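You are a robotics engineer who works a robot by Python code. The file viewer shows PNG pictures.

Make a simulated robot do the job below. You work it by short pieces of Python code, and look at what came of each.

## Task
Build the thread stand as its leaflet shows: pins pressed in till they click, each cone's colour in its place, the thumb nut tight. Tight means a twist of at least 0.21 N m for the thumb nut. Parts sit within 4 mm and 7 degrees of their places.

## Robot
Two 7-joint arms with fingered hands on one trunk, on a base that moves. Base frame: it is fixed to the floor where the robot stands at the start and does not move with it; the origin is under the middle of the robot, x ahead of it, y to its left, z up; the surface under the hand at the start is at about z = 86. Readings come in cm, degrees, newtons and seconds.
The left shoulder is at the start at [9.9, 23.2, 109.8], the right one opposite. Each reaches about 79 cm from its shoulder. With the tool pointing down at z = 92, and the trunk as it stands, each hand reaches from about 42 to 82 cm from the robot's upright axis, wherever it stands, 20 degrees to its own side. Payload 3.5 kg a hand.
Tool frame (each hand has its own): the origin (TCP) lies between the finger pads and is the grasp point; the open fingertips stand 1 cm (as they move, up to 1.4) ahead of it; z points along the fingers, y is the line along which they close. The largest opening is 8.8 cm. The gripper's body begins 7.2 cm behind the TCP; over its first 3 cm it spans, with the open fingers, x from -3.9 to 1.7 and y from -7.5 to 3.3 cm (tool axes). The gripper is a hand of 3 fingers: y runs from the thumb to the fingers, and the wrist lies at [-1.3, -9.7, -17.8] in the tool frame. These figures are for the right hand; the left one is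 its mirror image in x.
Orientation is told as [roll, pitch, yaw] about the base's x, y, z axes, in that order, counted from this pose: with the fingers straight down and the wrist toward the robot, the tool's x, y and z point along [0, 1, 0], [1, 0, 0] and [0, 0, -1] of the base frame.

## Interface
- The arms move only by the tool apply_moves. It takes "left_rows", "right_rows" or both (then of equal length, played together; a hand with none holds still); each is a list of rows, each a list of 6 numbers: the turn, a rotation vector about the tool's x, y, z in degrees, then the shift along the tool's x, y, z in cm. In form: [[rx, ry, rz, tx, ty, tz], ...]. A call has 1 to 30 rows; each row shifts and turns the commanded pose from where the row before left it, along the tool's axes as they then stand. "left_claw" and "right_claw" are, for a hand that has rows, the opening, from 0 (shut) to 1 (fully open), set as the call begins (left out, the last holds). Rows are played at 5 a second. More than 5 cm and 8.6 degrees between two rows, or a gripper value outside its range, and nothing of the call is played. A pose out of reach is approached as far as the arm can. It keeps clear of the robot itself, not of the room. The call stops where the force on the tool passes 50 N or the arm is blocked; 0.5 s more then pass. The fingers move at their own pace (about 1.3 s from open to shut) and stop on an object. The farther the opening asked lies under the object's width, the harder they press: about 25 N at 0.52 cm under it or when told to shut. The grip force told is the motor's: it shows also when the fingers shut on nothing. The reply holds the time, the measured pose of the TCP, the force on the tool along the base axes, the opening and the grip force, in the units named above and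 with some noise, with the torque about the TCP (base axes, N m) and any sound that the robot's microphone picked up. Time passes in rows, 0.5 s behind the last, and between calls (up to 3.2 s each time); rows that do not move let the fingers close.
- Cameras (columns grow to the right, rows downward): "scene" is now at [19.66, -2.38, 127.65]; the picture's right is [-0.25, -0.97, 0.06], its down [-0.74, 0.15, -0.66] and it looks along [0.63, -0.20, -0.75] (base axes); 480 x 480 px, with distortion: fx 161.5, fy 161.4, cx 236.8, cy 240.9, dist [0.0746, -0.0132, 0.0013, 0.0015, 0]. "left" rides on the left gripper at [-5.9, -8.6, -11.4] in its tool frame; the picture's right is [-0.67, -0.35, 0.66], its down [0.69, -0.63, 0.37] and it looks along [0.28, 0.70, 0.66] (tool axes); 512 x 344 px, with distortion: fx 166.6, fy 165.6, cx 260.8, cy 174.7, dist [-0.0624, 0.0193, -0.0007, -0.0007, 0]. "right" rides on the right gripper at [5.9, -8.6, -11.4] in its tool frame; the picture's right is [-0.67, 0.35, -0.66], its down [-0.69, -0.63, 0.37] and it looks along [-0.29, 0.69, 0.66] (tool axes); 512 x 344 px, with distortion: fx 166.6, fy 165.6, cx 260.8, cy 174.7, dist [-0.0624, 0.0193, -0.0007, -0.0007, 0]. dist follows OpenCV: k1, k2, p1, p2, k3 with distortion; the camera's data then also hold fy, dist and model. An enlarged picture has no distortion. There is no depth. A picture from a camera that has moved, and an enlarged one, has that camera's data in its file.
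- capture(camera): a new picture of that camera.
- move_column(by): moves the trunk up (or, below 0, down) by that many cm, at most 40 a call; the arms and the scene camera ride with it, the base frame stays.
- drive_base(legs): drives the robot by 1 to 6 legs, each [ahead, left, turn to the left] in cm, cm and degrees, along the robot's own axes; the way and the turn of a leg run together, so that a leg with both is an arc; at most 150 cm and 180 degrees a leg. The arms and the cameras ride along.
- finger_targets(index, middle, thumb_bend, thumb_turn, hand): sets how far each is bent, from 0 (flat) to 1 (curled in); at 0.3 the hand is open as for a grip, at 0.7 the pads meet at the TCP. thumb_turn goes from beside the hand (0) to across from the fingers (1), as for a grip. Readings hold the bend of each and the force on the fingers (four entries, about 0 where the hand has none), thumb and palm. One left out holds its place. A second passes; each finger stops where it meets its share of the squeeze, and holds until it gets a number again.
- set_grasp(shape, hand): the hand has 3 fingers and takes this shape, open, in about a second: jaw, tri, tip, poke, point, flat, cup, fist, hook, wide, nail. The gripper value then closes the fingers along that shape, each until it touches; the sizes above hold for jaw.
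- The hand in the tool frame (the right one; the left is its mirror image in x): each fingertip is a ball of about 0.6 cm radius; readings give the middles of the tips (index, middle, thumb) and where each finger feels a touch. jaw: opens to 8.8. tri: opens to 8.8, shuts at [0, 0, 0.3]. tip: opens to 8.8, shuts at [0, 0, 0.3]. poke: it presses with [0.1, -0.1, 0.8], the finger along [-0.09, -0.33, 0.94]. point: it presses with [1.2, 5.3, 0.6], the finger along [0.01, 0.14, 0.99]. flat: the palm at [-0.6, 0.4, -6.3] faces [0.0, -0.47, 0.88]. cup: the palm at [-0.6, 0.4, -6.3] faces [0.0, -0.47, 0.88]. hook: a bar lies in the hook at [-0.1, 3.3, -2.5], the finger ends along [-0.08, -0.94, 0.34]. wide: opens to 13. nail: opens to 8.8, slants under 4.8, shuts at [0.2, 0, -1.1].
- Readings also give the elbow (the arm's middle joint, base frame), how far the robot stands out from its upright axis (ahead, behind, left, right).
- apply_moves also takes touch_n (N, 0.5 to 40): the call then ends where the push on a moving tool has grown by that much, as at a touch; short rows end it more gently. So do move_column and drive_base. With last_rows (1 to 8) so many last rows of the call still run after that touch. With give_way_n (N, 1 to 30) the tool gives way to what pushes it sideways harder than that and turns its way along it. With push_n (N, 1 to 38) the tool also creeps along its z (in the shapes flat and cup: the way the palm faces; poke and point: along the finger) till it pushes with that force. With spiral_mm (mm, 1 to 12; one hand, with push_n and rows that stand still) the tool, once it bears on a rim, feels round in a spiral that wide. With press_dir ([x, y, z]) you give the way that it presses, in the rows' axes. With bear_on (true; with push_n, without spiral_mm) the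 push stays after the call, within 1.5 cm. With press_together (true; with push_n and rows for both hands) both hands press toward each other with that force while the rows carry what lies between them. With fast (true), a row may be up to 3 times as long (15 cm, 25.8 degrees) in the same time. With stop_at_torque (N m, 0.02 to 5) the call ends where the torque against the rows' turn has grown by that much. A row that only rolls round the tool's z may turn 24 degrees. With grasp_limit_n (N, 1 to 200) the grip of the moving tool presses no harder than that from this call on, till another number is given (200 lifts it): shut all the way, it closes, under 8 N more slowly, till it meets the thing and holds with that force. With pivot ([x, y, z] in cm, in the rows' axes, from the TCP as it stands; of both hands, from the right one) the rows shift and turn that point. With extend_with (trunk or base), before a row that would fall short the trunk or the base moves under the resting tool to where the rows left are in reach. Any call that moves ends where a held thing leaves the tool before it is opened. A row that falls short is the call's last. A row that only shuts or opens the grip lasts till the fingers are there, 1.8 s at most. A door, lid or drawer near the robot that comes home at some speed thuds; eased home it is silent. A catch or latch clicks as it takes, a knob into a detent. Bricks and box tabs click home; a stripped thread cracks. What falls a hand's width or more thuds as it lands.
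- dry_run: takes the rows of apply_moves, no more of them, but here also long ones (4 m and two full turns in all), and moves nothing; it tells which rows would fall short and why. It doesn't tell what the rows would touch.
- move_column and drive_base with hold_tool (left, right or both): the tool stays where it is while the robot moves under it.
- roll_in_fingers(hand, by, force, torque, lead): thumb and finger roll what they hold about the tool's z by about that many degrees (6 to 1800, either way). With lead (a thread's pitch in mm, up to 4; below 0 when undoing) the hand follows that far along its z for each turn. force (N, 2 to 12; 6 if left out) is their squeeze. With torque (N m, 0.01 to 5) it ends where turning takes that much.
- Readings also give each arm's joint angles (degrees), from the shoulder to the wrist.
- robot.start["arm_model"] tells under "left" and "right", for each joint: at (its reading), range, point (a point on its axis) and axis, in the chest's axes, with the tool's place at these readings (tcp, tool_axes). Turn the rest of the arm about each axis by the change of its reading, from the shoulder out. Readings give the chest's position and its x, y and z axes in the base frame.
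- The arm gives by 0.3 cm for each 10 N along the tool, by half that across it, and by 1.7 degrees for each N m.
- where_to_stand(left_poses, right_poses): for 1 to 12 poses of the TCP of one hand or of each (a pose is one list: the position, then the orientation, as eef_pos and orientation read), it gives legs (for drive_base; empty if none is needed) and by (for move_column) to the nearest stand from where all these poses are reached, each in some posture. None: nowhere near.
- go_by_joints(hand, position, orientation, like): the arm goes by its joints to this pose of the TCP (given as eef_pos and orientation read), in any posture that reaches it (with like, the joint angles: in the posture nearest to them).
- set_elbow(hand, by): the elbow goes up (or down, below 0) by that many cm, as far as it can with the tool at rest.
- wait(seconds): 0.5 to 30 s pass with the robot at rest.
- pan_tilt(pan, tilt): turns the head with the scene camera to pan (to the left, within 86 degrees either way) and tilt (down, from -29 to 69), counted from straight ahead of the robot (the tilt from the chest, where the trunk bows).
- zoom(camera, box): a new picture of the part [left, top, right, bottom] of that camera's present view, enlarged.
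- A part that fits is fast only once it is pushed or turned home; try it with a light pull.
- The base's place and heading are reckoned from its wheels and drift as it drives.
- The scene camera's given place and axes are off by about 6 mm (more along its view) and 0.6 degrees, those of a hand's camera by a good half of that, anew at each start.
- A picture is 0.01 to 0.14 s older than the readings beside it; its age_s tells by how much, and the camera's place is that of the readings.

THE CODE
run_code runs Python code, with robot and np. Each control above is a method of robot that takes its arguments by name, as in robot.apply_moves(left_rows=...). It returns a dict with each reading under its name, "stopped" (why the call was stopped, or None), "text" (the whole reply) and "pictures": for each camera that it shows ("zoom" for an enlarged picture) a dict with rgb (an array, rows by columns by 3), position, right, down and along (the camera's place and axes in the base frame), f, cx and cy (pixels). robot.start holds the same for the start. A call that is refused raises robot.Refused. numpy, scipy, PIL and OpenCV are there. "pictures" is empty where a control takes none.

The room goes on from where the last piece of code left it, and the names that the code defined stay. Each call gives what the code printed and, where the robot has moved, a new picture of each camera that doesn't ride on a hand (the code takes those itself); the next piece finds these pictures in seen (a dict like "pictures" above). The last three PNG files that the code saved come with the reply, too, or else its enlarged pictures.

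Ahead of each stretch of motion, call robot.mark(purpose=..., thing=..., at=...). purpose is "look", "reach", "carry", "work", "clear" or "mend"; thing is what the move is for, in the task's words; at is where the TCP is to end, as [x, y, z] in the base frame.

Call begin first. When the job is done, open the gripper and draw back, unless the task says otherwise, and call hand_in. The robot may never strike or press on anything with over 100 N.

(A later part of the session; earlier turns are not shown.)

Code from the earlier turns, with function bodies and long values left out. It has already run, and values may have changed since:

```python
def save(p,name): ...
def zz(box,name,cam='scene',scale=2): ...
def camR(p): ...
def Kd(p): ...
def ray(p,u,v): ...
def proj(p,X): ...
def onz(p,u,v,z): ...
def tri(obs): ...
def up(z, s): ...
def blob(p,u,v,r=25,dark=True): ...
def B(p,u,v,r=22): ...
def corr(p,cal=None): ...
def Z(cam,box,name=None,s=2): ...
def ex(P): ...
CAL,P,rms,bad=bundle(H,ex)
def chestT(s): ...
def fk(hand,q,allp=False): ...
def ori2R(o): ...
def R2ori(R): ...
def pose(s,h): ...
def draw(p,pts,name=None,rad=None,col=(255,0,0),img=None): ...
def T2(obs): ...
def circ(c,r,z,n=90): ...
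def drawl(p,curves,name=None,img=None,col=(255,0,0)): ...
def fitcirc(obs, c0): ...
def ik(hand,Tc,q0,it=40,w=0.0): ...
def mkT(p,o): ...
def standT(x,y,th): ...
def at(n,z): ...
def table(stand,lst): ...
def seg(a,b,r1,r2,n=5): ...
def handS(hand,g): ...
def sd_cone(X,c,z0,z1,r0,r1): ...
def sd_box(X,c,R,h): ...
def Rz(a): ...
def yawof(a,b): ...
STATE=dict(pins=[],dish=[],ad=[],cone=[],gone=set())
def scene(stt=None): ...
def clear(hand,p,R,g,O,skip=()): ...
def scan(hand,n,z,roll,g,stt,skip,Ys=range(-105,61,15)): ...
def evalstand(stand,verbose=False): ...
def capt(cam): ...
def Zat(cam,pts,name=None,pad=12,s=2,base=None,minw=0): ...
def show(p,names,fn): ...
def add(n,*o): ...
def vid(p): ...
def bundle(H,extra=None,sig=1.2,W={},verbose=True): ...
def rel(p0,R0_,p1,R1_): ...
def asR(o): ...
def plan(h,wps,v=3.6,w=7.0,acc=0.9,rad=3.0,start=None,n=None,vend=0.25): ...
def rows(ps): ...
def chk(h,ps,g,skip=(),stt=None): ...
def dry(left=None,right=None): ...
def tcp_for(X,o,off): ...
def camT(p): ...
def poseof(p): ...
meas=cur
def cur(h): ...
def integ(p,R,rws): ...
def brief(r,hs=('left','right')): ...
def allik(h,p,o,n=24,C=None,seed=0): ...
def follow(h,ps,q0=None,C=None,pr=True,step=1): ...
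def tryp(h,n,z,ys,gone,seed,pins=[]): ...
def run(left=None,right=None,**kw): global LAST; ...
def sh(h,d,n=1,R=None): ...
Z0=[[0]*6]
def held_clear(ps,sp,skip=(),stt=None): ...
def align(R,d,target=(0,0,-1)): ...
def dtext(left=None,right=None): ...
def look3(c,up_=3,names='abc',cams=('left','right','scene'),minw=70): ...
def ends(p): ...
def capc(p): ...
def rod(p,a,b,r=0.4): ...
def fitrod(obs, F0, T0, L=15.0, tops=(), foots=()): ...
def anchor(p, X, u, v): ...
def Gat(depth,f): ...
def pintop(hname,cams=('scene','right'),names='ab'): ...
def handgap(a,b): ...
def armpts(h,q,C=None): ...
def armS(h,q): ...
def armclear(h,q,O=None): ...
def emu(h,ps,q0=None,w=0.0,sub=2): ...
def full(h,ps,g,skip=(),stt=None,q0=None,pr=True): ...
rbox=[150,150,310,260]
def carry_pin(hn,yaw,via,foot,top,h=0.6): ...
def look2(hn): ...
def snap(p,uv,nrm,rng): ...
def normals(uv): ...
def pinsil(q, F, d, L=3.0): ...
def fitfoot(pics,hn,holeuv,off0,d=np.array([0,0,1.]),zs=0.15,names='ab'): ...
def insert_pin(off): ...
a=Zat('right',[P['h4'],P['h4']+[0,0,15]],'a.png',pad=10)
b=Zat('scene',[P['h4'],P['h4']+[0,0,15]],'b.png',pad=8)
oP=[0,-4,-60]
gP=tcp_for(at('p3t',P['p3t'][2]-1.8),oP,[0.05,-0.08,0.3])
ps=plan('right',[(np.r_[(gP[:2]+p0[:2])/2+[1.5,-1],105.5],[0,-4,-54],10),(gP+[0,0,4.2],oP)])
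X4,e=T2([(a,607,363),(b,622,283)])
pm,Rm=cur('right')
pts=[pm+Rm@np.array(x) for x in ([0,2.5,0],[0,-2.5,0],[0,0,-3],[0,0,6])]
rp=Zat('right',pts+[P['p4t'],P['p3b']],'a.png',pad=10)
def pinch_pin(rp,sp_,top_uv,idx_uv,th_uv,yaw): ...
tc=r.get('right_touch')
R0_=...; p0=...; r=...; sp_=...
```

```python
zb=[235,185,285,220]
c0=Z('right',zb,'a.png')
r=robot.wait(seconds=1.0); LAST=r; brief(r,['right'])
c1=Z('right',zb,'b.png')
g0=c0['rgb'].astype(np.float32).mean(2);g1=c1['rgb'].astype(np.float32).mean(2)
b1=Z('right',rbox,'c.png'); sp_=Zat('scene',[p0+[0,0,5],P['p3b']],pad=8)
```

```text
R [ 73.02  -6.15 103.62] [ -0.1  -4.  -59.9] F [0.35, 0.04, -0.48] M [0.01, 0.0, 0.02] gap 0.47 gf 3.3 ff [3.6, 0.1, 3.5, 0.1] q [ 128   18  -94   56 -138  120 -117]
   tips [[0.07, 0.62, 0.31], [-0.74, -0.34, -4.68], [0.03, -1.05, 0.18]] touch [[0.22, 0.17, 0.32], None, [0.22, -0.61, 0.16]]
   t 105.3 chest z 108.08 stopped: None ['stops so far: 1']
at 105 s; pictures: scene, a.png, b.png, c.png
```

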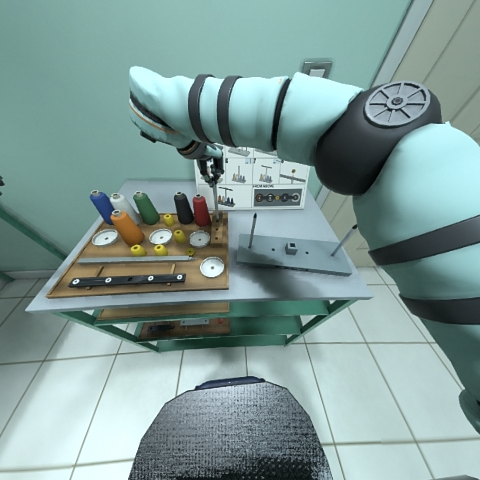

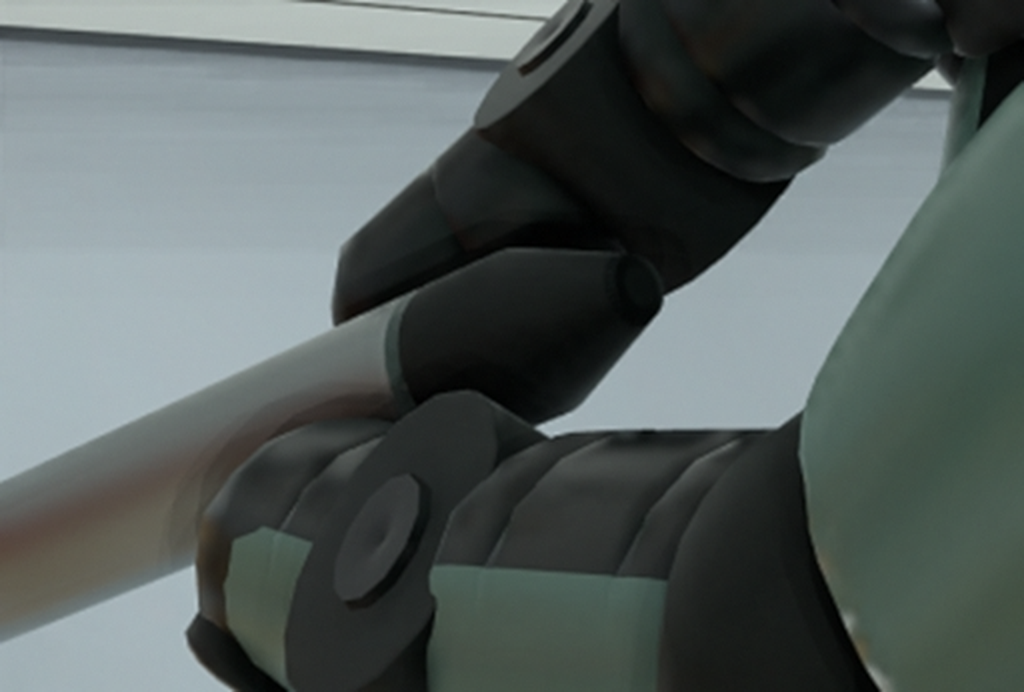

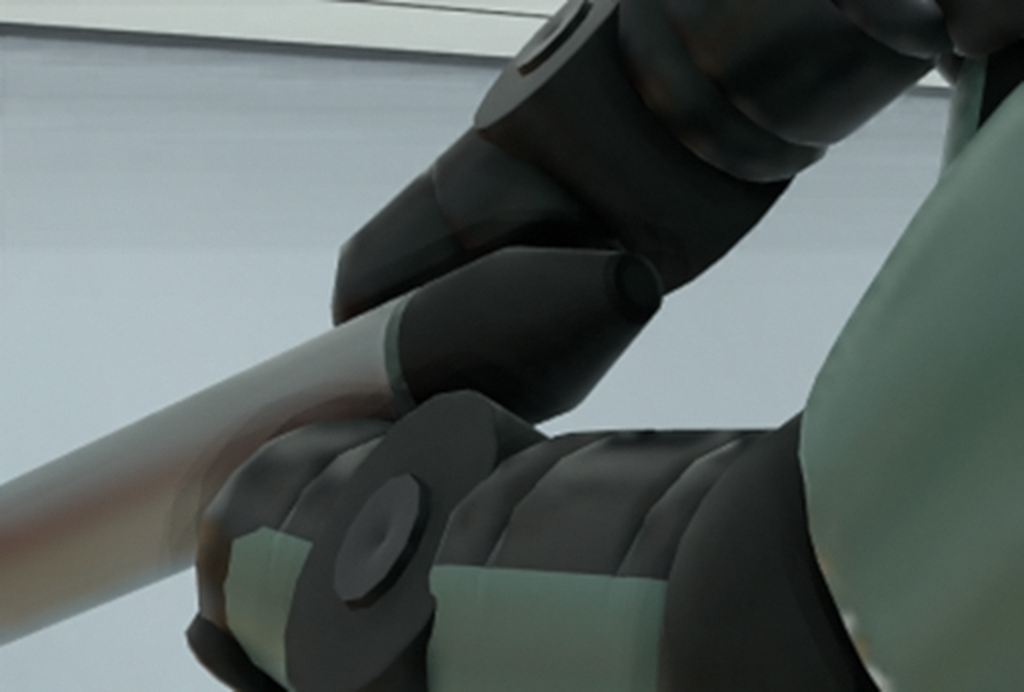

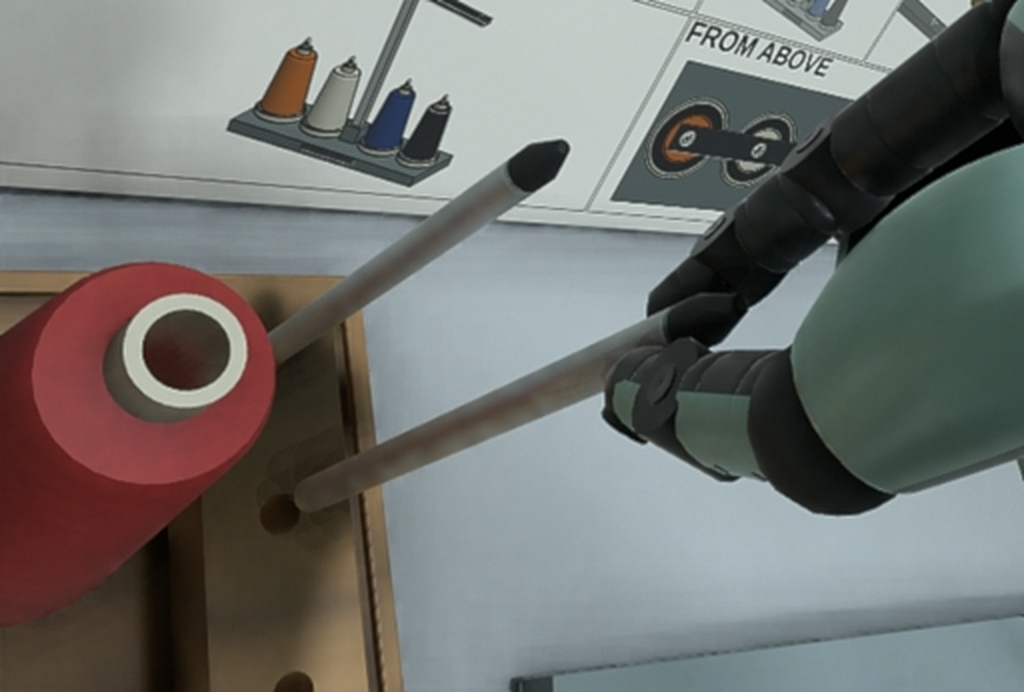

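```python
pm,Rm=poseof(b1)
Ft,e=T2([(b1,310,495),(sp_,521,783)]); foot=Rm.T@(Ft-pm); print(Ft,e,foot)
top=np.array([0.22,-0.1,-1.6]); STATE['gone']|={'p3'}
ps,hov=carry_pin('h3',-48,[62,-25.5],foot,top)
hc=held_clear(ps,np.array(seg(foot,top,.4,.4,12)))
if min(x[0] for x in hc[:-2])>0.6:
    r=run(right=rows(ps)+Z0*2); ra,sa=look2('h3')
```

```text
[73.36 -6.19 90.14] [0.03, 0.03] [ 0.08 -0.66 13.4 ]
right rows 17 hand ((2.2, 'p4', 0), 0) arm ((11.4, 'pin@h1'), 6) joint margin (13, 4, 16) ikerr 0.0 end q [ 123   86  -91  131 -140  111 -113]
[0.9, 0.9, 1.0, 1.9, 2.8, 2.8, 2.9, 3.0, 3.0, 3.1, 2.6, 2.0, 1.9, 1.8, 1.8, 1.4, 0.7, 0.2] every row is in reach
R [ 51.66 -28.08 102.38] [  0.4  -2.4 -48.1] F [0.04, 0.09, -0.31] M [-0.02, -0.01, 0.01] gap 0.42 gf 4.0 ff [3.3, 0.0, 3.1, 0.0] q [ 122   85  -91  131 -141  111 -113]
   tips [[0.07, 0.62, 0.31], [-0.69, -0.22, -4.58], [0.03, -1.05, 0.18]] touch [[0.21, 0.25, 0.31], None, [0.15, -0.63, 0.28]]
   t 109.8 chest z 108.41 stopped: None ['stops so far: 1']
   cam pose [ 51.74 -28.05 102.31] [  0.41  -2.26 -48.13] minus cmd [ 0.1  -0.    0.07] [-0.18  0.01 -0.12]
at 110 s; pictures: scene, a.png, b.png
```

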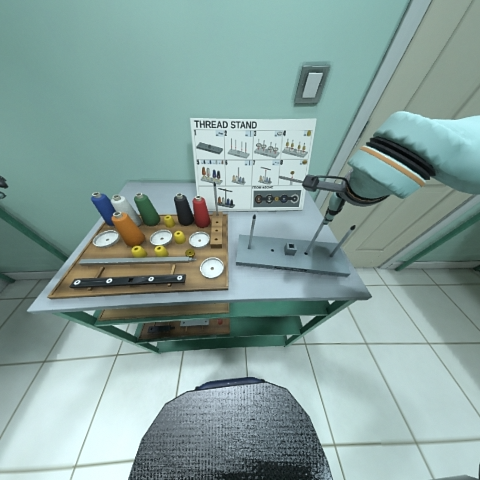

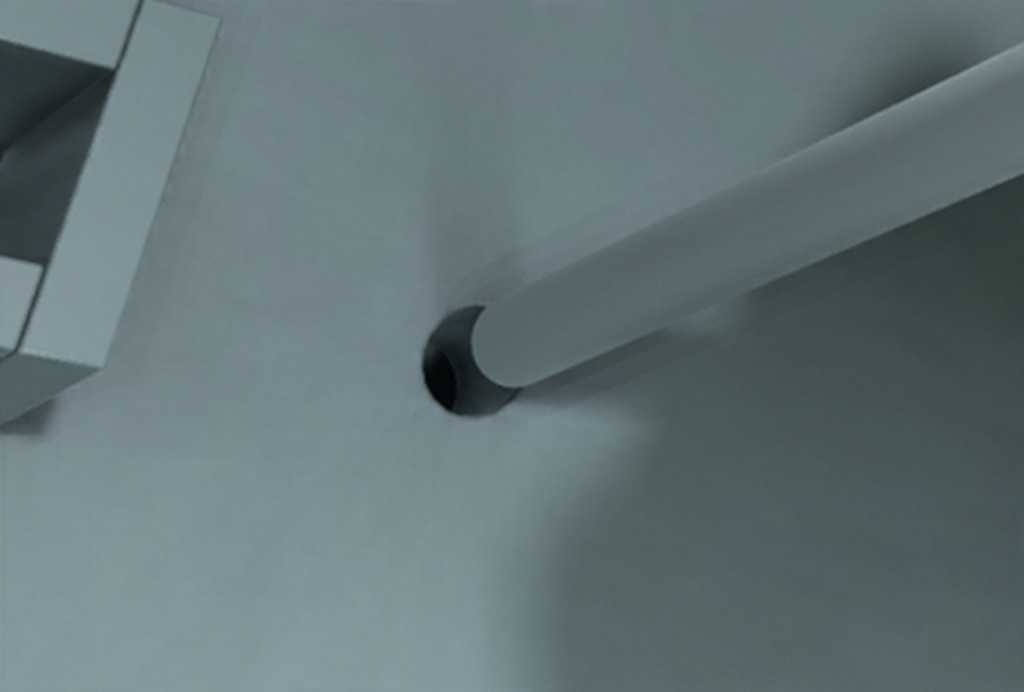

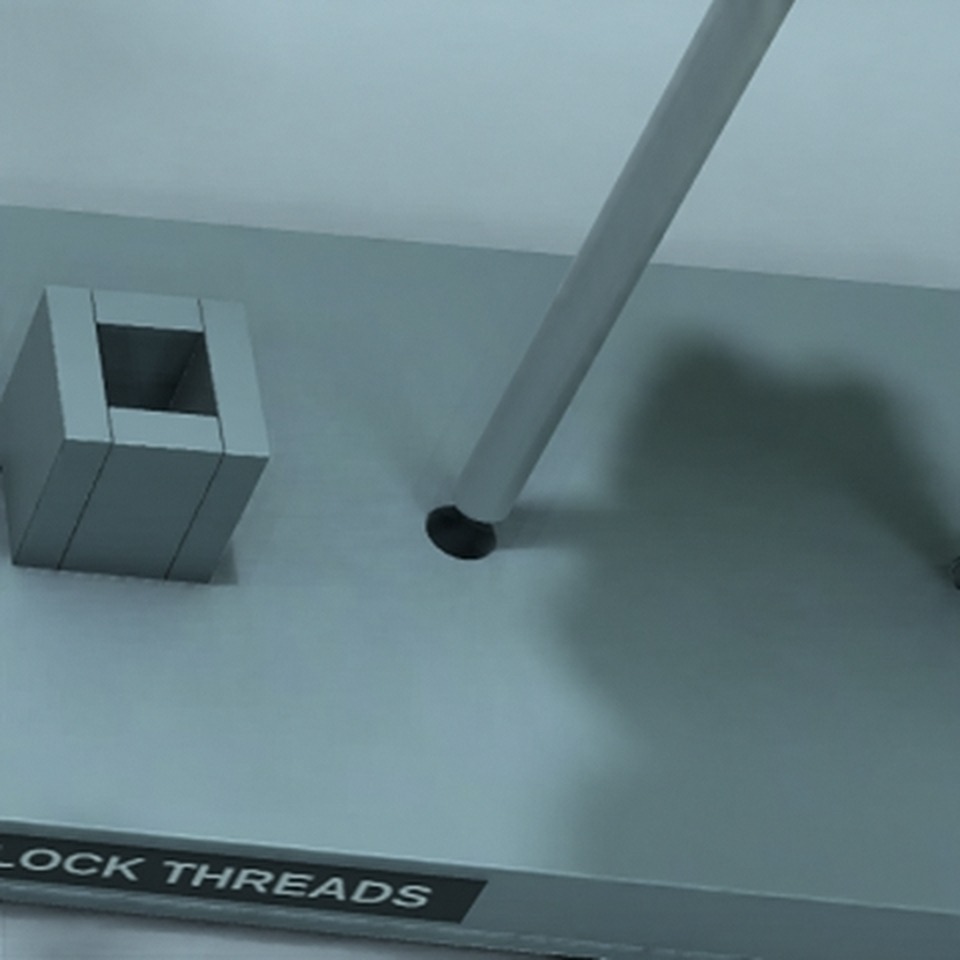

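```python
import inspect
off=fitfoot([ra,sa],'h3',[(474,361),(461,532)],[0,0,0.65])
print(off)
print(cur('right'))
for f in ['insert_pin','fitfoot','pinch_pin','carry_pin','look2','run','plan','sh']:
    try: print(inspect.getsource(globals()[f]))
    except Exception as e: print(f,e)
print({k:np.round(v,2).tolist() for k,v in P.items()})
```

```text
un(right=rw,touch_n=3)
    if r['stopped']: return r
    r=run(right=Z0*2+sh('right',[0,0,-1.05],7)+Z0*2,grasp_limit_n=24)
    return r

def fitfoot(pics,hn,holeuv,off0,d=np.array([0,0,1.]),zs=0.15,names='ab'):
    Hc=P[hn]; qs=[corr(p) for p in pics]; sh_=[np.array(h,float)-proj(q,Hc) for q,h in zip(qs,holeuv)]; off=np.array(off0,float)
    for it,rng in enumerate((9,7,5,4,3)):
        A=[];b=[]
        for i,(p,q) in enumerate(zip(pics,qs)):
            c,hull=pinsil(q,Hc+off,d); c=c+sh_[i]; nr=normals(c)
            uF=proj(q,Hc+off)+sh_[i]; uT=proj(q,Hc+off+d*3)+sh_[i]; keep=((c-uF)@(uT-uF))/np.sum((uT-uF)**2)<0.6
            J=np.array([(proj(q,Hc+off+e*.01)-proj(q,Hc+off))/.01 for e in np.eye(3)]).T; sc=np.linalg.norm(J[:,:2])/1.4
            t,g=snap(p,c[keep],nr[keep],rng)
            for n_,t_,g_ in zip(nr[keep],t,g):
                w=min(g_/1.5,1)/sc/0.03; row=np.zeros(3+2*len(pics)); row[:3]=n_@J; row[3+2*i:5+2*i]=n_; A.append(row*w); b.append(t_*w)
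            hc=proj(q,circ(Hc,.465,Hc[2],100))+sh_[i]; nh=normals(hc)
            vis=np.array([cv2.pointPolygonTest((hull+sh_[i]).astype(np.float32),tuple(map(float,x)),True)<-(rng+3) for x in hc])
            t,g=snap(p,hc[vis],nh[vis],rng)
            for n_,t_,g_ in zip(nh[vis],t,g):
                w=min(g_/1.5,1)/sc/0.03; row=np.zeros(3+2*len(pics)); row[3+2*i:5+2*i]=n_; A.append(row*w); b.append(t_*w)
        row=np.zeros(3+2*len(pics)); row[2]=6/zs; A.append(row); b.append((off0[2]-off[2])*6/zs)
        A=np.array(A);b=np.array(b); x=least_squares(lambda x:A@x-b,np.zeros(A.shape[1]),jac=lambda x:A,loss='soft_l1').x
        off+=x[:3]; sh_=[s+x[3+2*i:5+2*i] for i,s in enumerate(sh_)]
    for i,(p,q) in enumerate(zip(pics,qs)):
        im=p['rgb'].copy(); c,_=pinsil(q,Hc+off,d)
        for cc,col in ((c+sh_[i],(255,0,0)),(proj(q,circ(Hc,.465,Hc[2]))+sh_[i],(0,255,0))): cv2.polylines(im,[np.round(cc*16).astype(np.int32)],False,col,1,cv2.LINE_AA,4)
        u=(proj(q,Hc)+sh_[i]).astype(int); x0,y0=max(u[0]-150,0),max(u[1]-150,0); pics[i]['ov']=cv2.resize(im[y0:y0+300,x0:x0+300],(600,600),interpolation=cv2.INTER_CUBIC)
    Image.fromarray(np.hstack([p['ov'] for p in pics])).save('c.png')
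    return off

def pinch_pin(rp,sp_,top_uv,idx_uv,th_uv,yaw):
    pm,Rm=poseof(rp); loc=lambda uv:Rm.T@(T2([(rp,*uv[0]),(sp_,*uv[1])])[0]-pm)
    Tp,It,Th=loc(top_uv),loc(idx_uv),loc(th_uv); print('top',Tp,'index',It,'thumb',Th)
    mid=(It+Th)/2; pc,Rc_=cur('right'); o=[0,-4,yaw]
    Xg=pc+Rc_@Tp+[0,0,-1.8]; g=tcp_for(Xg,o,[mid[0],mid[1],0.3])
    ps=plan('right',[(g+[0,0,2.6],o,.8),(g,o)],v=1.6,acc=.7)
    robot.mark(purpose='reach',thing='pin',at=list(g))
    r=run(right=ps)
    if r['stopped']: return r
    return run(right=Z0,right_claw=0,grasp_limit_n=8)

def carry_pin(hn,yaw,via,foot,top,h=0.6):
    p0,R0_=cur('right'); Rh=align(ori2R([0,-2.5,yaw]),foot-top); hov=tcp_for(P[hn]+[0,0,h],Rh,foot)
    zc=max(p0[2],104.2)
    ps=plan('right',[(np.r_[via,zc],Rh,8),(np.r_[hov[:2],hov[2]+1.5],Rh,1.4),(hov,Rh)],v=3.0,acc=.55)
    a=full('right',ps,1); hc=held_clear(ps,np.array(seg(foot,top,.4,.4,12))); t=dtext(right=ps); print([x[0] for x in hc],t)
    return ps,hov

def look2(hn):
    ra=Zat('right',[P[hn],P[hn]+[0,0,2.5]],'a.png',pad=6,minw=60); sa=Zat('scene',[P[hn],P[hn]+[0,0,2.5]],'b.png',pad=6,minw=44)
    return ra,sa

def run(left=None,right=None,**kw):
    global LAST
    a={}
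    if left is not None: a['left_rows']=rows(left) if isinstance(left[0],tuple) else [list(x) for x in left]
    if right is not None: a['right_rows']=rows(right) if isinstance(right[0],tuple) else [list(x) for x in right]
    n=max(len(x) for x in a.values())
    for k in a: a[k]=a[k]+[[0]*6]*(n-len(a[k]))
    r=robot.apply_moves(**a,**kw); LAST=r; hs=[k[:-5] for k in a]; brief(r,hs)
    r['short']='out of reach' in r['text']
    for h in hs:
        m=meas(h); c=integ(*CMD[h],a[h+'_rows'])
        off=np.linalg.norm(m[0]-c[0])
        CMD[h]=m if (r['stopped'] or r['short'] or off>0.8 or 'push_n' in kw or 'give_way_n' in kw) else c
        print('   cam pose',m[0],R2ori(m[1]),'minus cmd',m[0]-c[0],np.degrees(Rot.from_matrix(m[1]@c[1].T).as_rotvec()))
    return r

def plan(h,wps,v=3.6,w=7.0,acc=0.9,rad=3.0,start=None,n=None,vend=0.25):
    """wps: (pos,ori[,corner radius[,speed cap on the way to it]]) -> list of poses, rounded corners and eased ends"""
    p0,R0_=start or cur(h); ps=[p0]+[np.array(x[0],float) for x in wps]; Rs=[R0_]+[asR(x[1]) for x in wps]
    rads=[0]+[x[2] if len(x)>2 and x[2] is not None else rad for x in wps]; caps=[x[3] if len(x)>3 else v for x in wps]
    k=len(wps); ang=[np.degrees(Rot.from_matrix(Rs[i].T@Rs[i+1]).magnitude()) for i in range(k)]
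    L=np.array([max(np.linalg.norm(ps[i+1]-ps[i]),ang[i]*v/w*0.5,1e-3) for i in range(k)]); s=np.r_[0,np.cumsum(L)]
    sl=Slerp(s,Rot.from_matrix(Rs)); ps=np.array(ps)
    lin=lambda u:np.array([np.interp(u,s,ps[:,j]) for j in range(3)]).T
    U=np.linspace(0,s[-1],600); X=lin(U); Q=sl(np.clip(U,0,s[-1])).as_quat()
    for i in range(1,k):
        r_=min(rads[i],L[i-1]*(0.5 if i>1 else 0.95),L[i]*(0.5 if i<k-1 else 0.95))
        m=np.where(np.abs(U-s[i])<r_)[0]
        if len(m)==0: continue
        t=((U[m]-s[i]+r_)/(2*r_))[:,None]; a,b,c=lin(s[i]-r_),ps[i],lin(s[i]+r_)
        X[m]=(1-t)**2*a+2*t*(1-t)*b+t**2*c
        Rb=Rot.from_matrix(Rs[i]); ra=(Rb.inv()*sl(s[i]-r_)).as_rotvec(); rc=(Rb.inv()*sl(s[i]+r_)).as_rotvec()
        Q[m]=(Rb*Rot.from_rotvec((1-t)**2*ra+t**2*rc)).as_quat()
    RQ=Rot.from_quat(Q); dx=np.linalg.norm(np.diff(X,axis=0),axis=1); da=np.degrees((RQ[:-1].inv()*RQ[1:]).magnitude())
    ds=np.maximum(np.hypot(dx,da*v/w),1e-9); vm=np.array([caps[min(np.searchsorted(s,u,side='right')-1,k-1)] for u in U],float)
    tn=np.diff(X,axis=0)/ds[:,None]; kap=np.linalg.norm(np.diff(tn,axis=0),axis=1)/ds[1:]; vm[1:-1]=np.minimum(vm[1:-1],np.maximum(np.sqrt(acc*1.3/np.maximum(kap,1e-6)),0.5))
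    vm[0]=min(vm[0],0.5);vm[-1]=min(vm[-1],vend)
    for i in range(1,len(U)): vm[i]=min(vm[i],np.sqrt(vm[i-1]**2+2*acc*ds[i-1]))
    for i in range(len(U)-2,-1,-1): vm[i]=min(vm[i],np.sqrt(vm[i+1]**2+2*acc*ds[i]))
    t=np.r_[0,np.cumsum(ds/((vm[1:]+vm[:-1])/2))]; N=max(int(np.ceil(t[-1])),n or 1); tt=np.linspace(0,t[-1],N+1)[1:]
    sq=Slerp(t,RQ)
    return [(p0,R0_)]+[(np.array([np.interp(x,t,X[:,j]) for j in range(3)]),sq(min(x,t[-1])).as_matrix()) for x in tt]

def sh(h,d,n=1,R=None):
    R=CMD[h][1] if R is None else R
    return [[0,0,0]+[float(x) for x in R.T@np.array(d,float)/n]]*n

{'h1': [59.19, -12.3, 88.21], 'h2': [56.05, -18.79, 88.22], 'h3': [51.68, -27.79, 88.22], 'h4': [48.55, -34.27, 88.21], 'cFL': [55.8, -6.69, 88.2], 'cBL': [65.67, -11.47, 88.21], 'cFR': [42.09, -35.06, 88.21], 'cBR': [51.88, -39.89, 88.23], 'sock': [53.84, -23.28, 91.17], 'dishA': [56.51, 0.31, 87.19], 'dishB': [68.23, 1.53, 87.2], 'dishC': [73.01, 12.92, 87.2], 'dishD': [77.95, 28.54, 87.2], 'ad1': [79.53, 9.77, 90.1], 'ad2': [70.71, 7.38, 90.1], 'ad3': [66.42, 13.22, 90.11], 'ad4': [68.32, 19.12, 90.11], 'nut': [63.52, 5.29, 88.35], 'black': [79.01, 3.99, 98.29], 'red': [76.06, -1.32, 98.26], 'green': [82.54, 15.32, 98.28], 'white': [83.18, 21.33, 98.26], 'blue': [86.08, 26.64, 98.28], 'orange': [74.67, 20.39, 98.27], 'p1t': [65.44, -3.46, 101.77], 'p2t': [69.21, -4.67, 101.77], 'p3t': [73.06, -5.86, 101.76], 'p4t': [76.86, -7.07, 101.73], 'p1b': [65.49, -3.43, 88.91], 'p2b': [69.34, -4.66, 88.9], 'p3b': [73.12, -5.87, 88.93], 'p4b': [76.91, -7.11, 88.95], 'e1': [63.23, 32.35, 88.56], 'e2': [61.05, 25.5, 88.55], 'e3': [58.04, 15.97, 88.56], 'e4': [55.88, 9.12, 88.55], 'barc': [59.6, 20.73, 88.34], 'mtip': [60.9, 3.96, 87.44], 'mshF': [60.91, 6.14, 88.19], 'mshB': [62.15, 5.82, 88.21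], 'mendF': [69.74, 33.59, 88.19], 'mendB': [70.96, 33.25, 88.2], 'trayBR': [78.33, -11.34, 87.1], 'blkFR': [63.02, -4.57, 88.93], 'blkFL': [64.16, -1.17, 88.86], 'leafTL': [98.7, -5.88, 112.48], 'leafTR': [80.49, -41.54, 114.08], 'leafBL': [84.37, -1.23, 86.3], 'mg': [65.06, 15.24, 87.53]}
at 110 s; pictures: c.png
```

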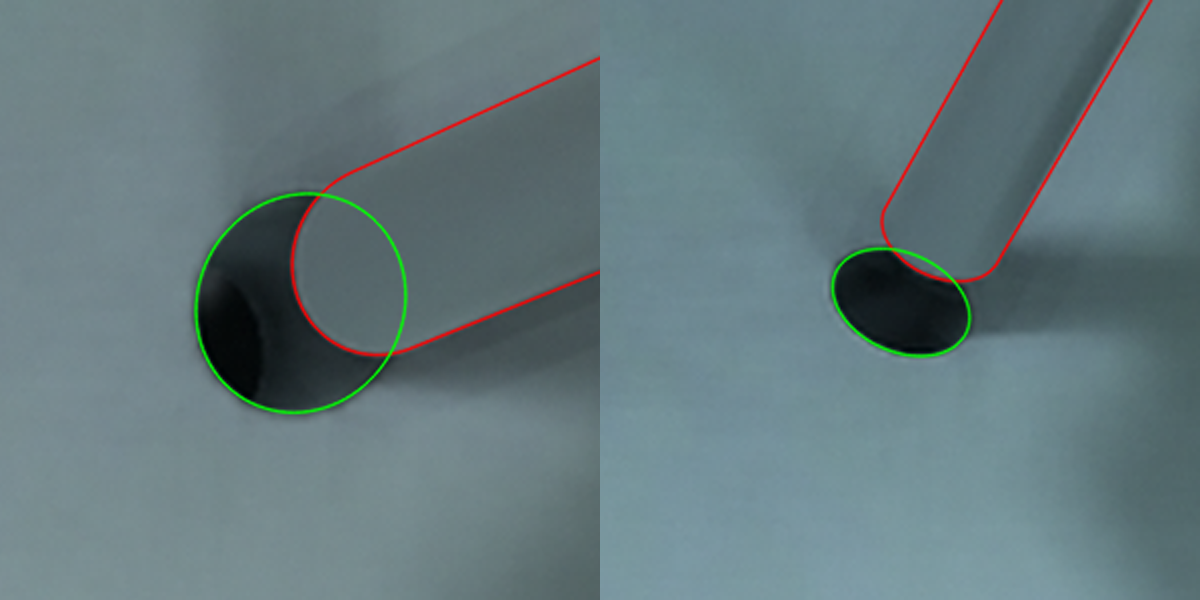

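```python
print(off)
print(cur('right'), R2ori(cur('right')[1]))
print(LAST['text'])
print([k for k in ('foot','top','hov') if k in globals()], foot, top)
```

```text
[ 0.05 -0.09  0.6 ]
(array([ 51.63, -28.04, 102.23]), array([[ 0.74,  0.67,  0.03],
       [ 0.67, -0.74, -0.02],
       [ 0.01,  0.04, -1.  ]])) [  0.54  -2.13 -48.02]
clock: 109.8
left_eef_pos: [72.02, 32.73, 108.14]
left_orientation: [-19.7, 0.3, 14.6]
left_force: [0.5, -0.3, -1.3]
left_mean force: [0.04, 0.01, -0.15]
left_moment: [-0.01, -0.02, -0.01]
left_finger_gap: 2.64
left_finger_force: 0.1
left_shape: nail
left_bend: [0.69, 0.93, 0.5, 1.0]
left_finger forces: [0.0, 0.0, 0.0, 0.1, 0.1, 0.0]
left_fingertips: [[-0.05, 1.88, -1.08], [0.65, -0.3, -4.01], [-0.06, -1.96, -1.12]]
left_joint angles: [79.7, 109.3, -47.8, 113.3, 111.5, -78.8, 92.5]
left_elbow: [39.25, 55.41, 118.79]
right_eef_pos: [51.66, -28.08, 102.38]
right_orientation: [0.4, -2.4, -48.1]
right_force: [-0.4, -0.4, -0.2]
right_mean force: [0.04, 0.09, -0.31]
right_moment: [-0.02, -0.01, 0.01]
right_finger_gap: 0.42
right_finger_force: 4.0
right_shape: tip
right_bend: [0.69, 0.98, 0.67, 1.0]
right_finger forces: [3.3, 0.0, 0.1, 0.1, 3.1, 0.0]
right_fingertips: [[0.07, 0.62, 0.31], [-0.69, -0.22, -4.58], [0.03, -1.05, 0.18]]
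right_touch: [[0.21, 0.25, 0.31], -, [0.15, -0.63, 0.28]]
right_joint angles: [122.5, 84.7, -90.7, 130.7, -140.7, 111.0, -112.7]
right_elbow: [24.11, -42.68, 122.22]
right joints allow a turn about the tool's z of: [310.0, -60.0]
trunk travel left (down, up): [-16.4, 29.1]
robot x, y, heading: [12.54, 9.41, -15.3]
stands out: [55.7, 25.0, 59.2, 53.4]
chest position: [16.22, 8.04, 108.41]
chest axes: [[0.9401, -0.2584, -0.2222], [0.2649, 0.9643, -0.0005], [0.2144, -0.0584, 0.975]]
head pan, tilt: [-4.9, 36.0]
stops so far: 1
['foot', 'top', 'hov'] [ 0.08 -0.66 13.4 ] [ 0.22 -0.1  -1.6 ]
at 110 s; pictures: none, as the robot has not moved
```

```python
def seat_pin(off,depth=0.95):
    p0,R0_=cur('right'); a=p0+[-off[0],-off[1],-(off[2]-0.25)]; b=a+[0,0,-(0.25+depth)]
    robot.mark(purpose='carry',thing='pin',at=list(b))
    rw=rows([(p0,R0_),(a,R0_)])+Z0+sh('right',[0,0,-0.45],3)+sh('right',[0,0,-(depth-0.2)],3)
    return run(right=rw,touch_n=3)
r=seat_pin(off)
ra,sa=look2('h3')
```

```text
R [ 51.51 -27.98 101.03] [  0.4  -2.4 -48.1] F [0.1, -0.5, 1.4] M [0.05, -0.02, -0.04] gap 0.49 gf 4.8 ff [4.0, 0.0, 4.1, 0.0] q [ 121   85  -91  132 -142  110 -111]
   tips [[0.07, 0.62, 0.31], [-0.72, -0.16, -4.67], [0.0, -0.85, 0.18]] touch [[0.23, 0.27, 0.28], None, [0.23, -0.62, 0.19]]
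   t 112.1 chest z 108.41 stopped: stopped in row 8 (right hand): the force on the tool changed by as much as was asked; the commanded pose now lies on the row's line, as far along as the tool got ['stops so far: 1', "stopped in row 8 (right hand): the force on the tool changed by as much as was asked; the commanded pose now lies on the row's line, as far along as the tool got"]
   cam pose [ 51.51 -27.99 101.04] [  0.49  -2.18 -48.12] minus cmd [-0.08 -0.03  0.36] [-0.08  0.01 -0.1 ]
at 112 s; pictures: scene, a.png, b.png
```

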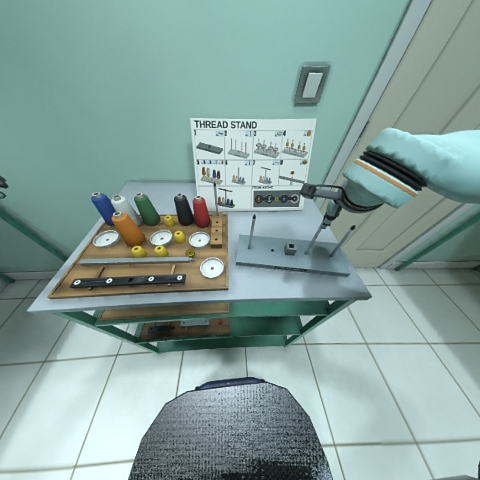

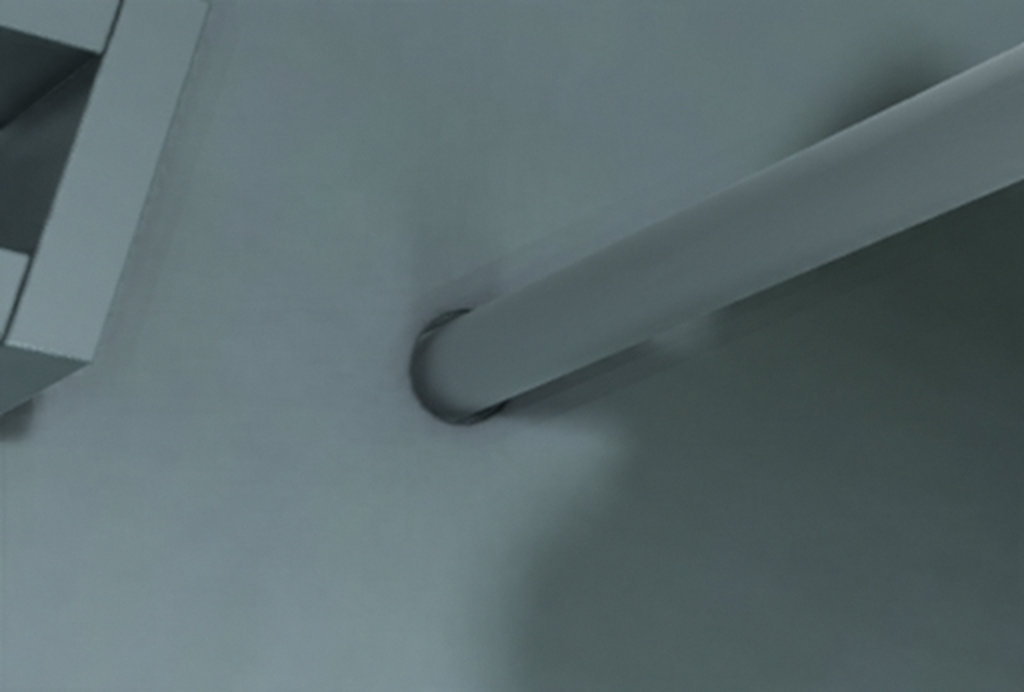

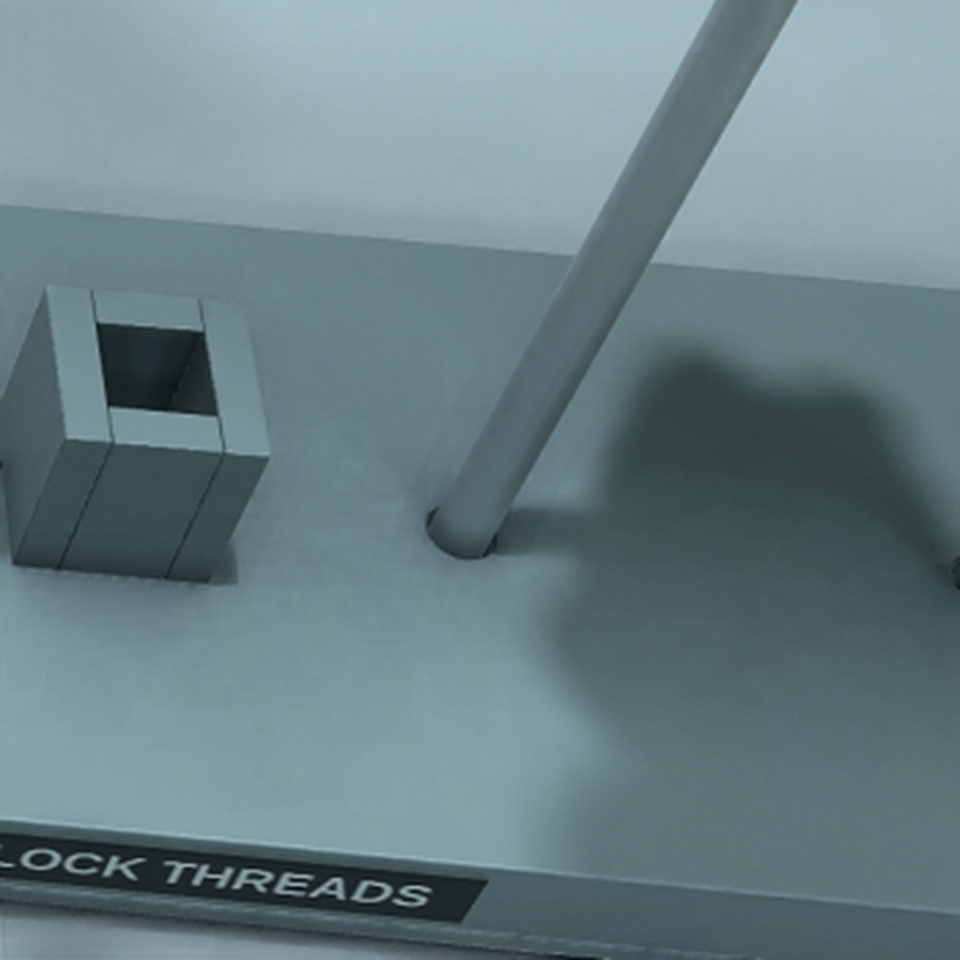

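```python
STATE['pins']=['h1','h4','h3']
print(STATE)
p0,R0_=cur('right')
for yaw in (-40,-48):
    o=[0,-4,yaw]
    g=tcp_for(P['p4t']+[0,0,-1.8],o,[0.03,-0.1,0.3]); hov=g+[0,0,4.2]
    ps=plan('right',[(p0+[0,0,5.0],R0_,1.8),((p0+hov)/2+[0,0,3.0],o,8),(hov,o)],v=3.4,acc=.8)
    print(yaw,len(ps),hov,dtext(right=ps+[(g,ori2R(o))]))
    full('right',ps,3.0)
```

```text
{'pins': ['h1', 'h4', 'h3'], 'dish': [], 'ad': [], 'cone': [], 'gone': {'p2', 'p3', 'p1'}}
-40 17 [ 76.9   -7.15 104.44] every row is in reach
right rows 16 hand ((1.0, 'pin@h3', 24), 0) arm ((10.3, 'pin@h3'), 0) joint margin (12, 4, 0) ikerr 0.0 end q [ 123   22  -89   54 -138  103 -129]
-48 17 [ 76.89  -7.15 104.44] every row is in reach
right rows 16 hand ((1.0, 'pin@h3', 24), 0) arm ((10.3, 'pin@h3'), 0) joint margin (12, 4, 0) ikerr 0.0 end q [ 124   17  -90   47 -139  108 -128]
at 112 s; pictures: scene
```

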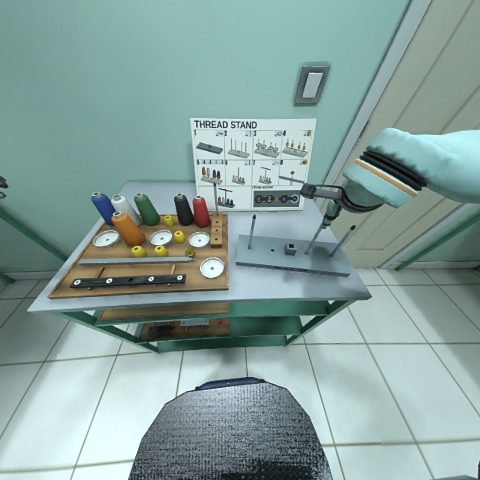

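```python
p0,R0_=cur('right'); yaw=-44; o=[0,-4,yaw]
g=tcp_for(P['p4t']+[0,0,-1.8],o,[0.03,-0.1,0.3]); hov=g+[0,0,4.2]
ps1=plan('right',[(p0+[0,0,5.0],R0_,1.8),((p0+hov)/2+[0,0,3.0],o,8),(hov,o)],v=3.4,acc=.8)
robot.mark(purpose='reach',thing='pin',at=list(hov))
r=run(right=Z0*2+rows(ps1),right_claw=0.3)
c=P['p4t']+[0,0,1.2]
rp=Zat('right',[c+[0,0,-3],c+[0,0,4]],'a.png',pad=22,minw=70); sp_=Zat('scene',[c+[0,0,-3],c+[0,0,4]],'b.png',pad=6,minw=36)
```

```text
R [ 77.07  -7.19 104.5 ] [  0.1  -4.  -43.8] F [0.4, 0.4, -0.3] M [0.02, -0.01, -0.02] gap 2.71 gf 0.1 ff [0.0, 0.0, 0.1, 0.0] q [ 125   20  -91   51 -136  104 -127]
   tips [[0.04, 1.93, 0.26], [-0.7, -0.38, -4.02], [0.05, -2.02, 0.19]] touch None
   t 117.7 chest z 108.36 stopped: None ['stops so far: 1']
   cam pose [ 77.06  -7.25 104.35] [  0.18  -4.02 -43.88] minus cmd [ 0.16 -0.1  -0.09] [ 0.11 -0.14  0.13]
at 118 s; pictures: scene, a.png, b.png
```

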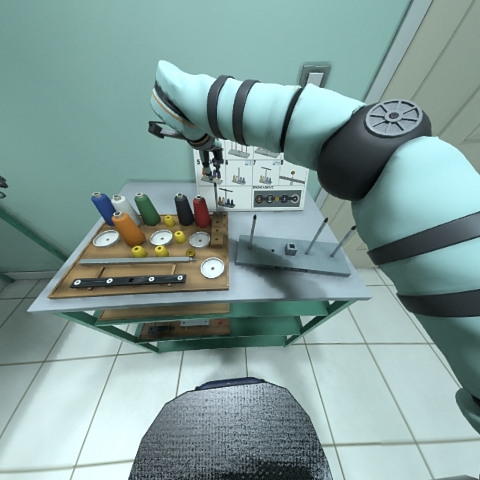

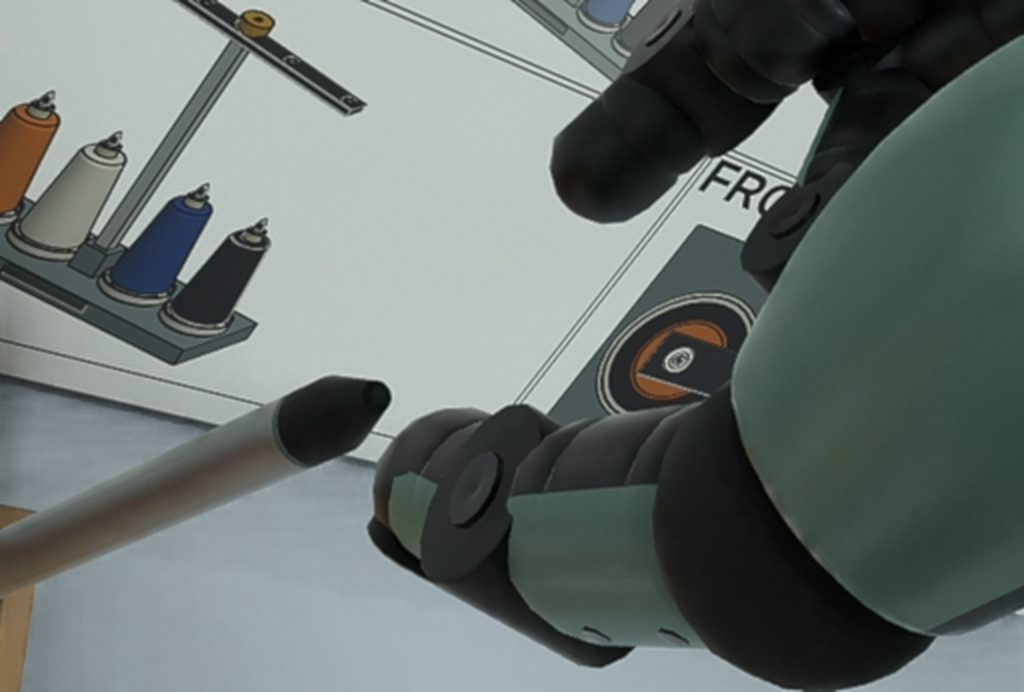

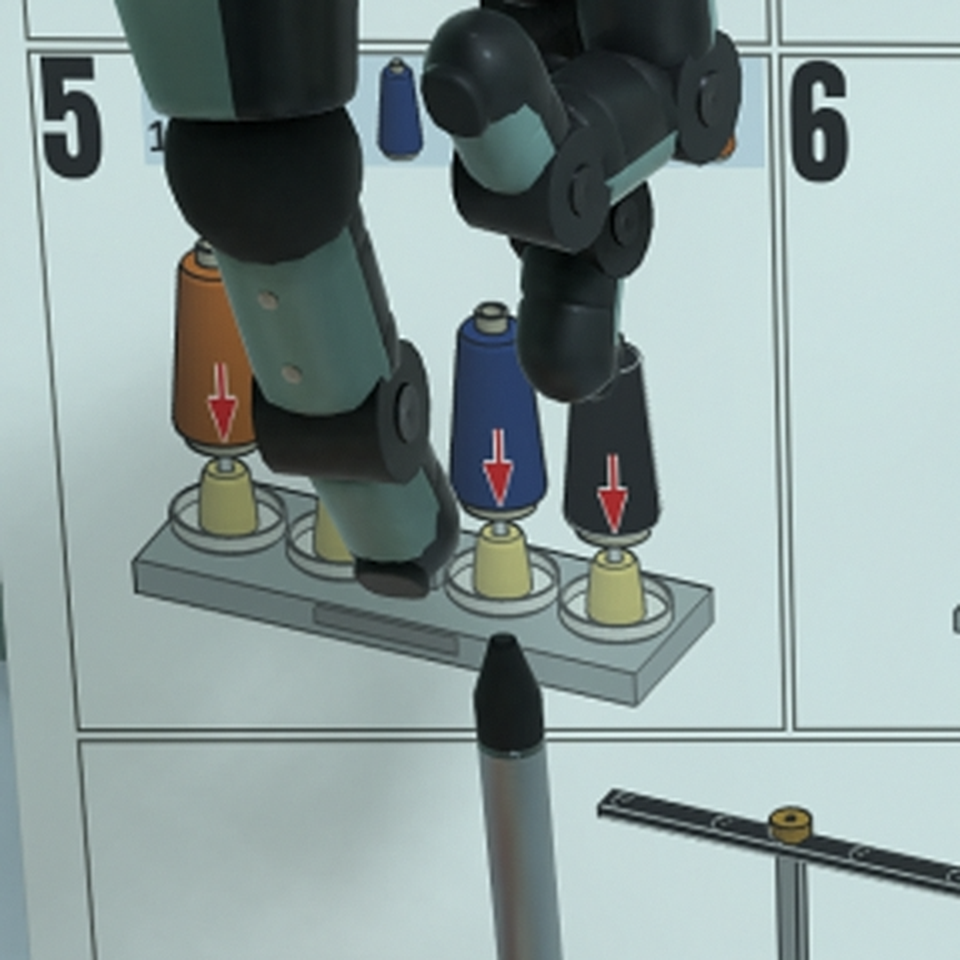

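```python
pm,Rm=poseof(rp)
for n,uv in dict(top=[(376,396),(503,640)],idx=[(603,169),(567,350)],th=[(428,478),(403,543)]).items():
    X,e=T2([(rp,*uv[0]),(sp_,*uv[1])]); print(n,X,e,Rm.T@(X-pm))
for t in LAST['right_fingertips']:
    X=pm+Rm@np.array(t); print(t,proj(corr(rp),X),proj(corr(sp_),X))
```

```text
top [ 76.92  -7.11 101.75] [0.05, 0.05] [-0.01 -0.37  2.58]
idx [ 78.37  -8.43 104.26] [0.02, 0.02] [0.06 1.75 0.22]
th [ 75.8   -5.86 103.72] [0.07, 0.07] [ 0.13 -1.91  0.5 ]
[0.04, 1.93, 0.26] [606.01 159.88] [577.15 344.34]
[-0.7, -0.38, -4.02] [948.12 269.64] [494.9   76.69]
[0.05, -2.02, 0.19] [444.   492.27] [404.34 519.22]
at 118 s; pictures: none, as the robot has not moved
```

```python
Tp=np.array([-0.01,-0.37,2.58]); pc,Rc_=cur('right'); o=[0,-4,yaw]
Xg=pc+Rc_@Tp+[0,0,-1.8]; g=tcp_for(Xg,o,[0.01,-0.1,0.3])
ps=plan('right',[(g+[0,0,2.6],o,.8),(g,o)],v=1.6,acc=.7)
robot.mark(purpose='reach',thing='pin',at=list(g))
r=run(right=ps)
if not r['stopped']: r=run(right=Z0,right_claw=0,grasp_limit_n=8)
```

```text
R [ 76.82  -7.03 100.42] [  0.2  -4.  -43.8] F [-0.2, 0.7, -0.2] M [-0.01, -0.04, -0.05] gap 2.71 gf 0.1 ff [0.0, 0.0, 0.1, 0.0] q [ 120   20  -90   56 -140  103 -122]
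   tips [[0.04, 1.93, 0.26], [-0.7, -0.38, -4.02], [0.05, -2.02, 0.19]] touch None
   t 118.8 chest z 108.38 stopped: None ['stops so far: 1']
   cam pose [ 76.8   -6.91 100.34] [  0.22  -3.86 -44.  ] minus cmd [-0.01  0.18 -0.  ] [ 0.26 -0.05  0.02]
R [ 76.89  -7.01 100.32] [  0.2  -4.  -43.8] F [0.26, 0.13, 0.31] M [0.0, -0.01, -0.01] gap 0.38 gf 4.1 ff [4.0, 0.0, 3.7, 0.0] q [ 120   20  -90   56 -140  103 -122]
   tips [[-0.02, 0.65, 0.28], [-0.66, -0.3, -4.43], [0.06, -1.0, 0.18]] touch [[0.02, 0.3, 0.25], None, [-0.05, -0.52, 0.13]]
   t 120.7 chest z 108.38 stopped: None ['stops so far: 1']
   cam pose [ 76.8   -6.84 100.32] [  0.28  -3.97 -43.89] minus cmd [-0.    0.25 -0.02] [ 0.22 -0.17  0.13]
at 121 s; pictures: scene
```

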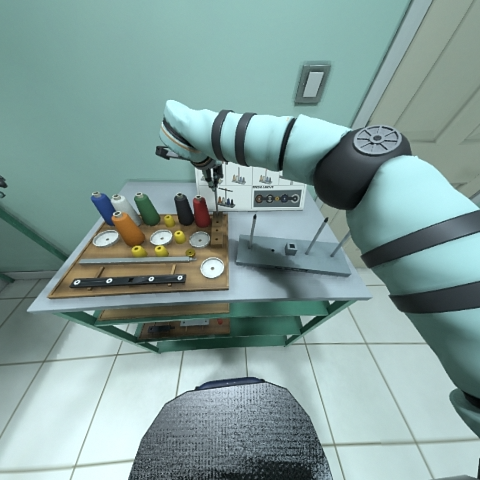

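```python
p0,R0_=cur('right')
ps=plan('right',[(p0+[0,0,3.8],R0_)],v=1.2,acc=.4)
robot.mark(purpose='carry',thing='pin',at=list(P['h2']+[0,0,13.0]))
r=run(right=ps)
pm,Rm=meas('right'); f0=pm+Rm@np.array([0,-0.95,13.4])
rp=Zat('right',[f0,f0+[0,0,2]],'a.png',pad=8,minw=60); sp_=Zat('scene',[f0,f0+[0,0,2]],'b.png',pad=6,minw=40)
print(proj(corr(rp),f0),proj(corr(sp_),f0))
```

```text
R [ 76.94  -6.88 104.1 ] [  0.3  -3.9 -43.9] F [0.7, -0.7, 0.1] M [0.01, 0.0, 0.02] gap 0.4 gf 3.4 ff [3.6, 0.1, 3.1, 0.0] q [ 124   20  -90   52 -138  105 -127]
   tips [[-0.02, 0.65, 0.28], [-0.7, -0.31, -4.67], [0.06, -1.0, 0.18]] touch [[0.04, 0.25, 0.31], None, [-0.12, -0.61, 0.29]]
   t 122.1 chest z 108.39 stopped: None ['stops so far: 1']
   cam pose [ 76.84  -7.04 104.31] [  0.2   -3.91 -43.99] minus cmd [0.04 0.04 0.17] [ 0.21 -0.07  0.03]
[469.57 360.74] [482.51 538.38]
at 122 s; pictures: scene, a.png, b.png
```

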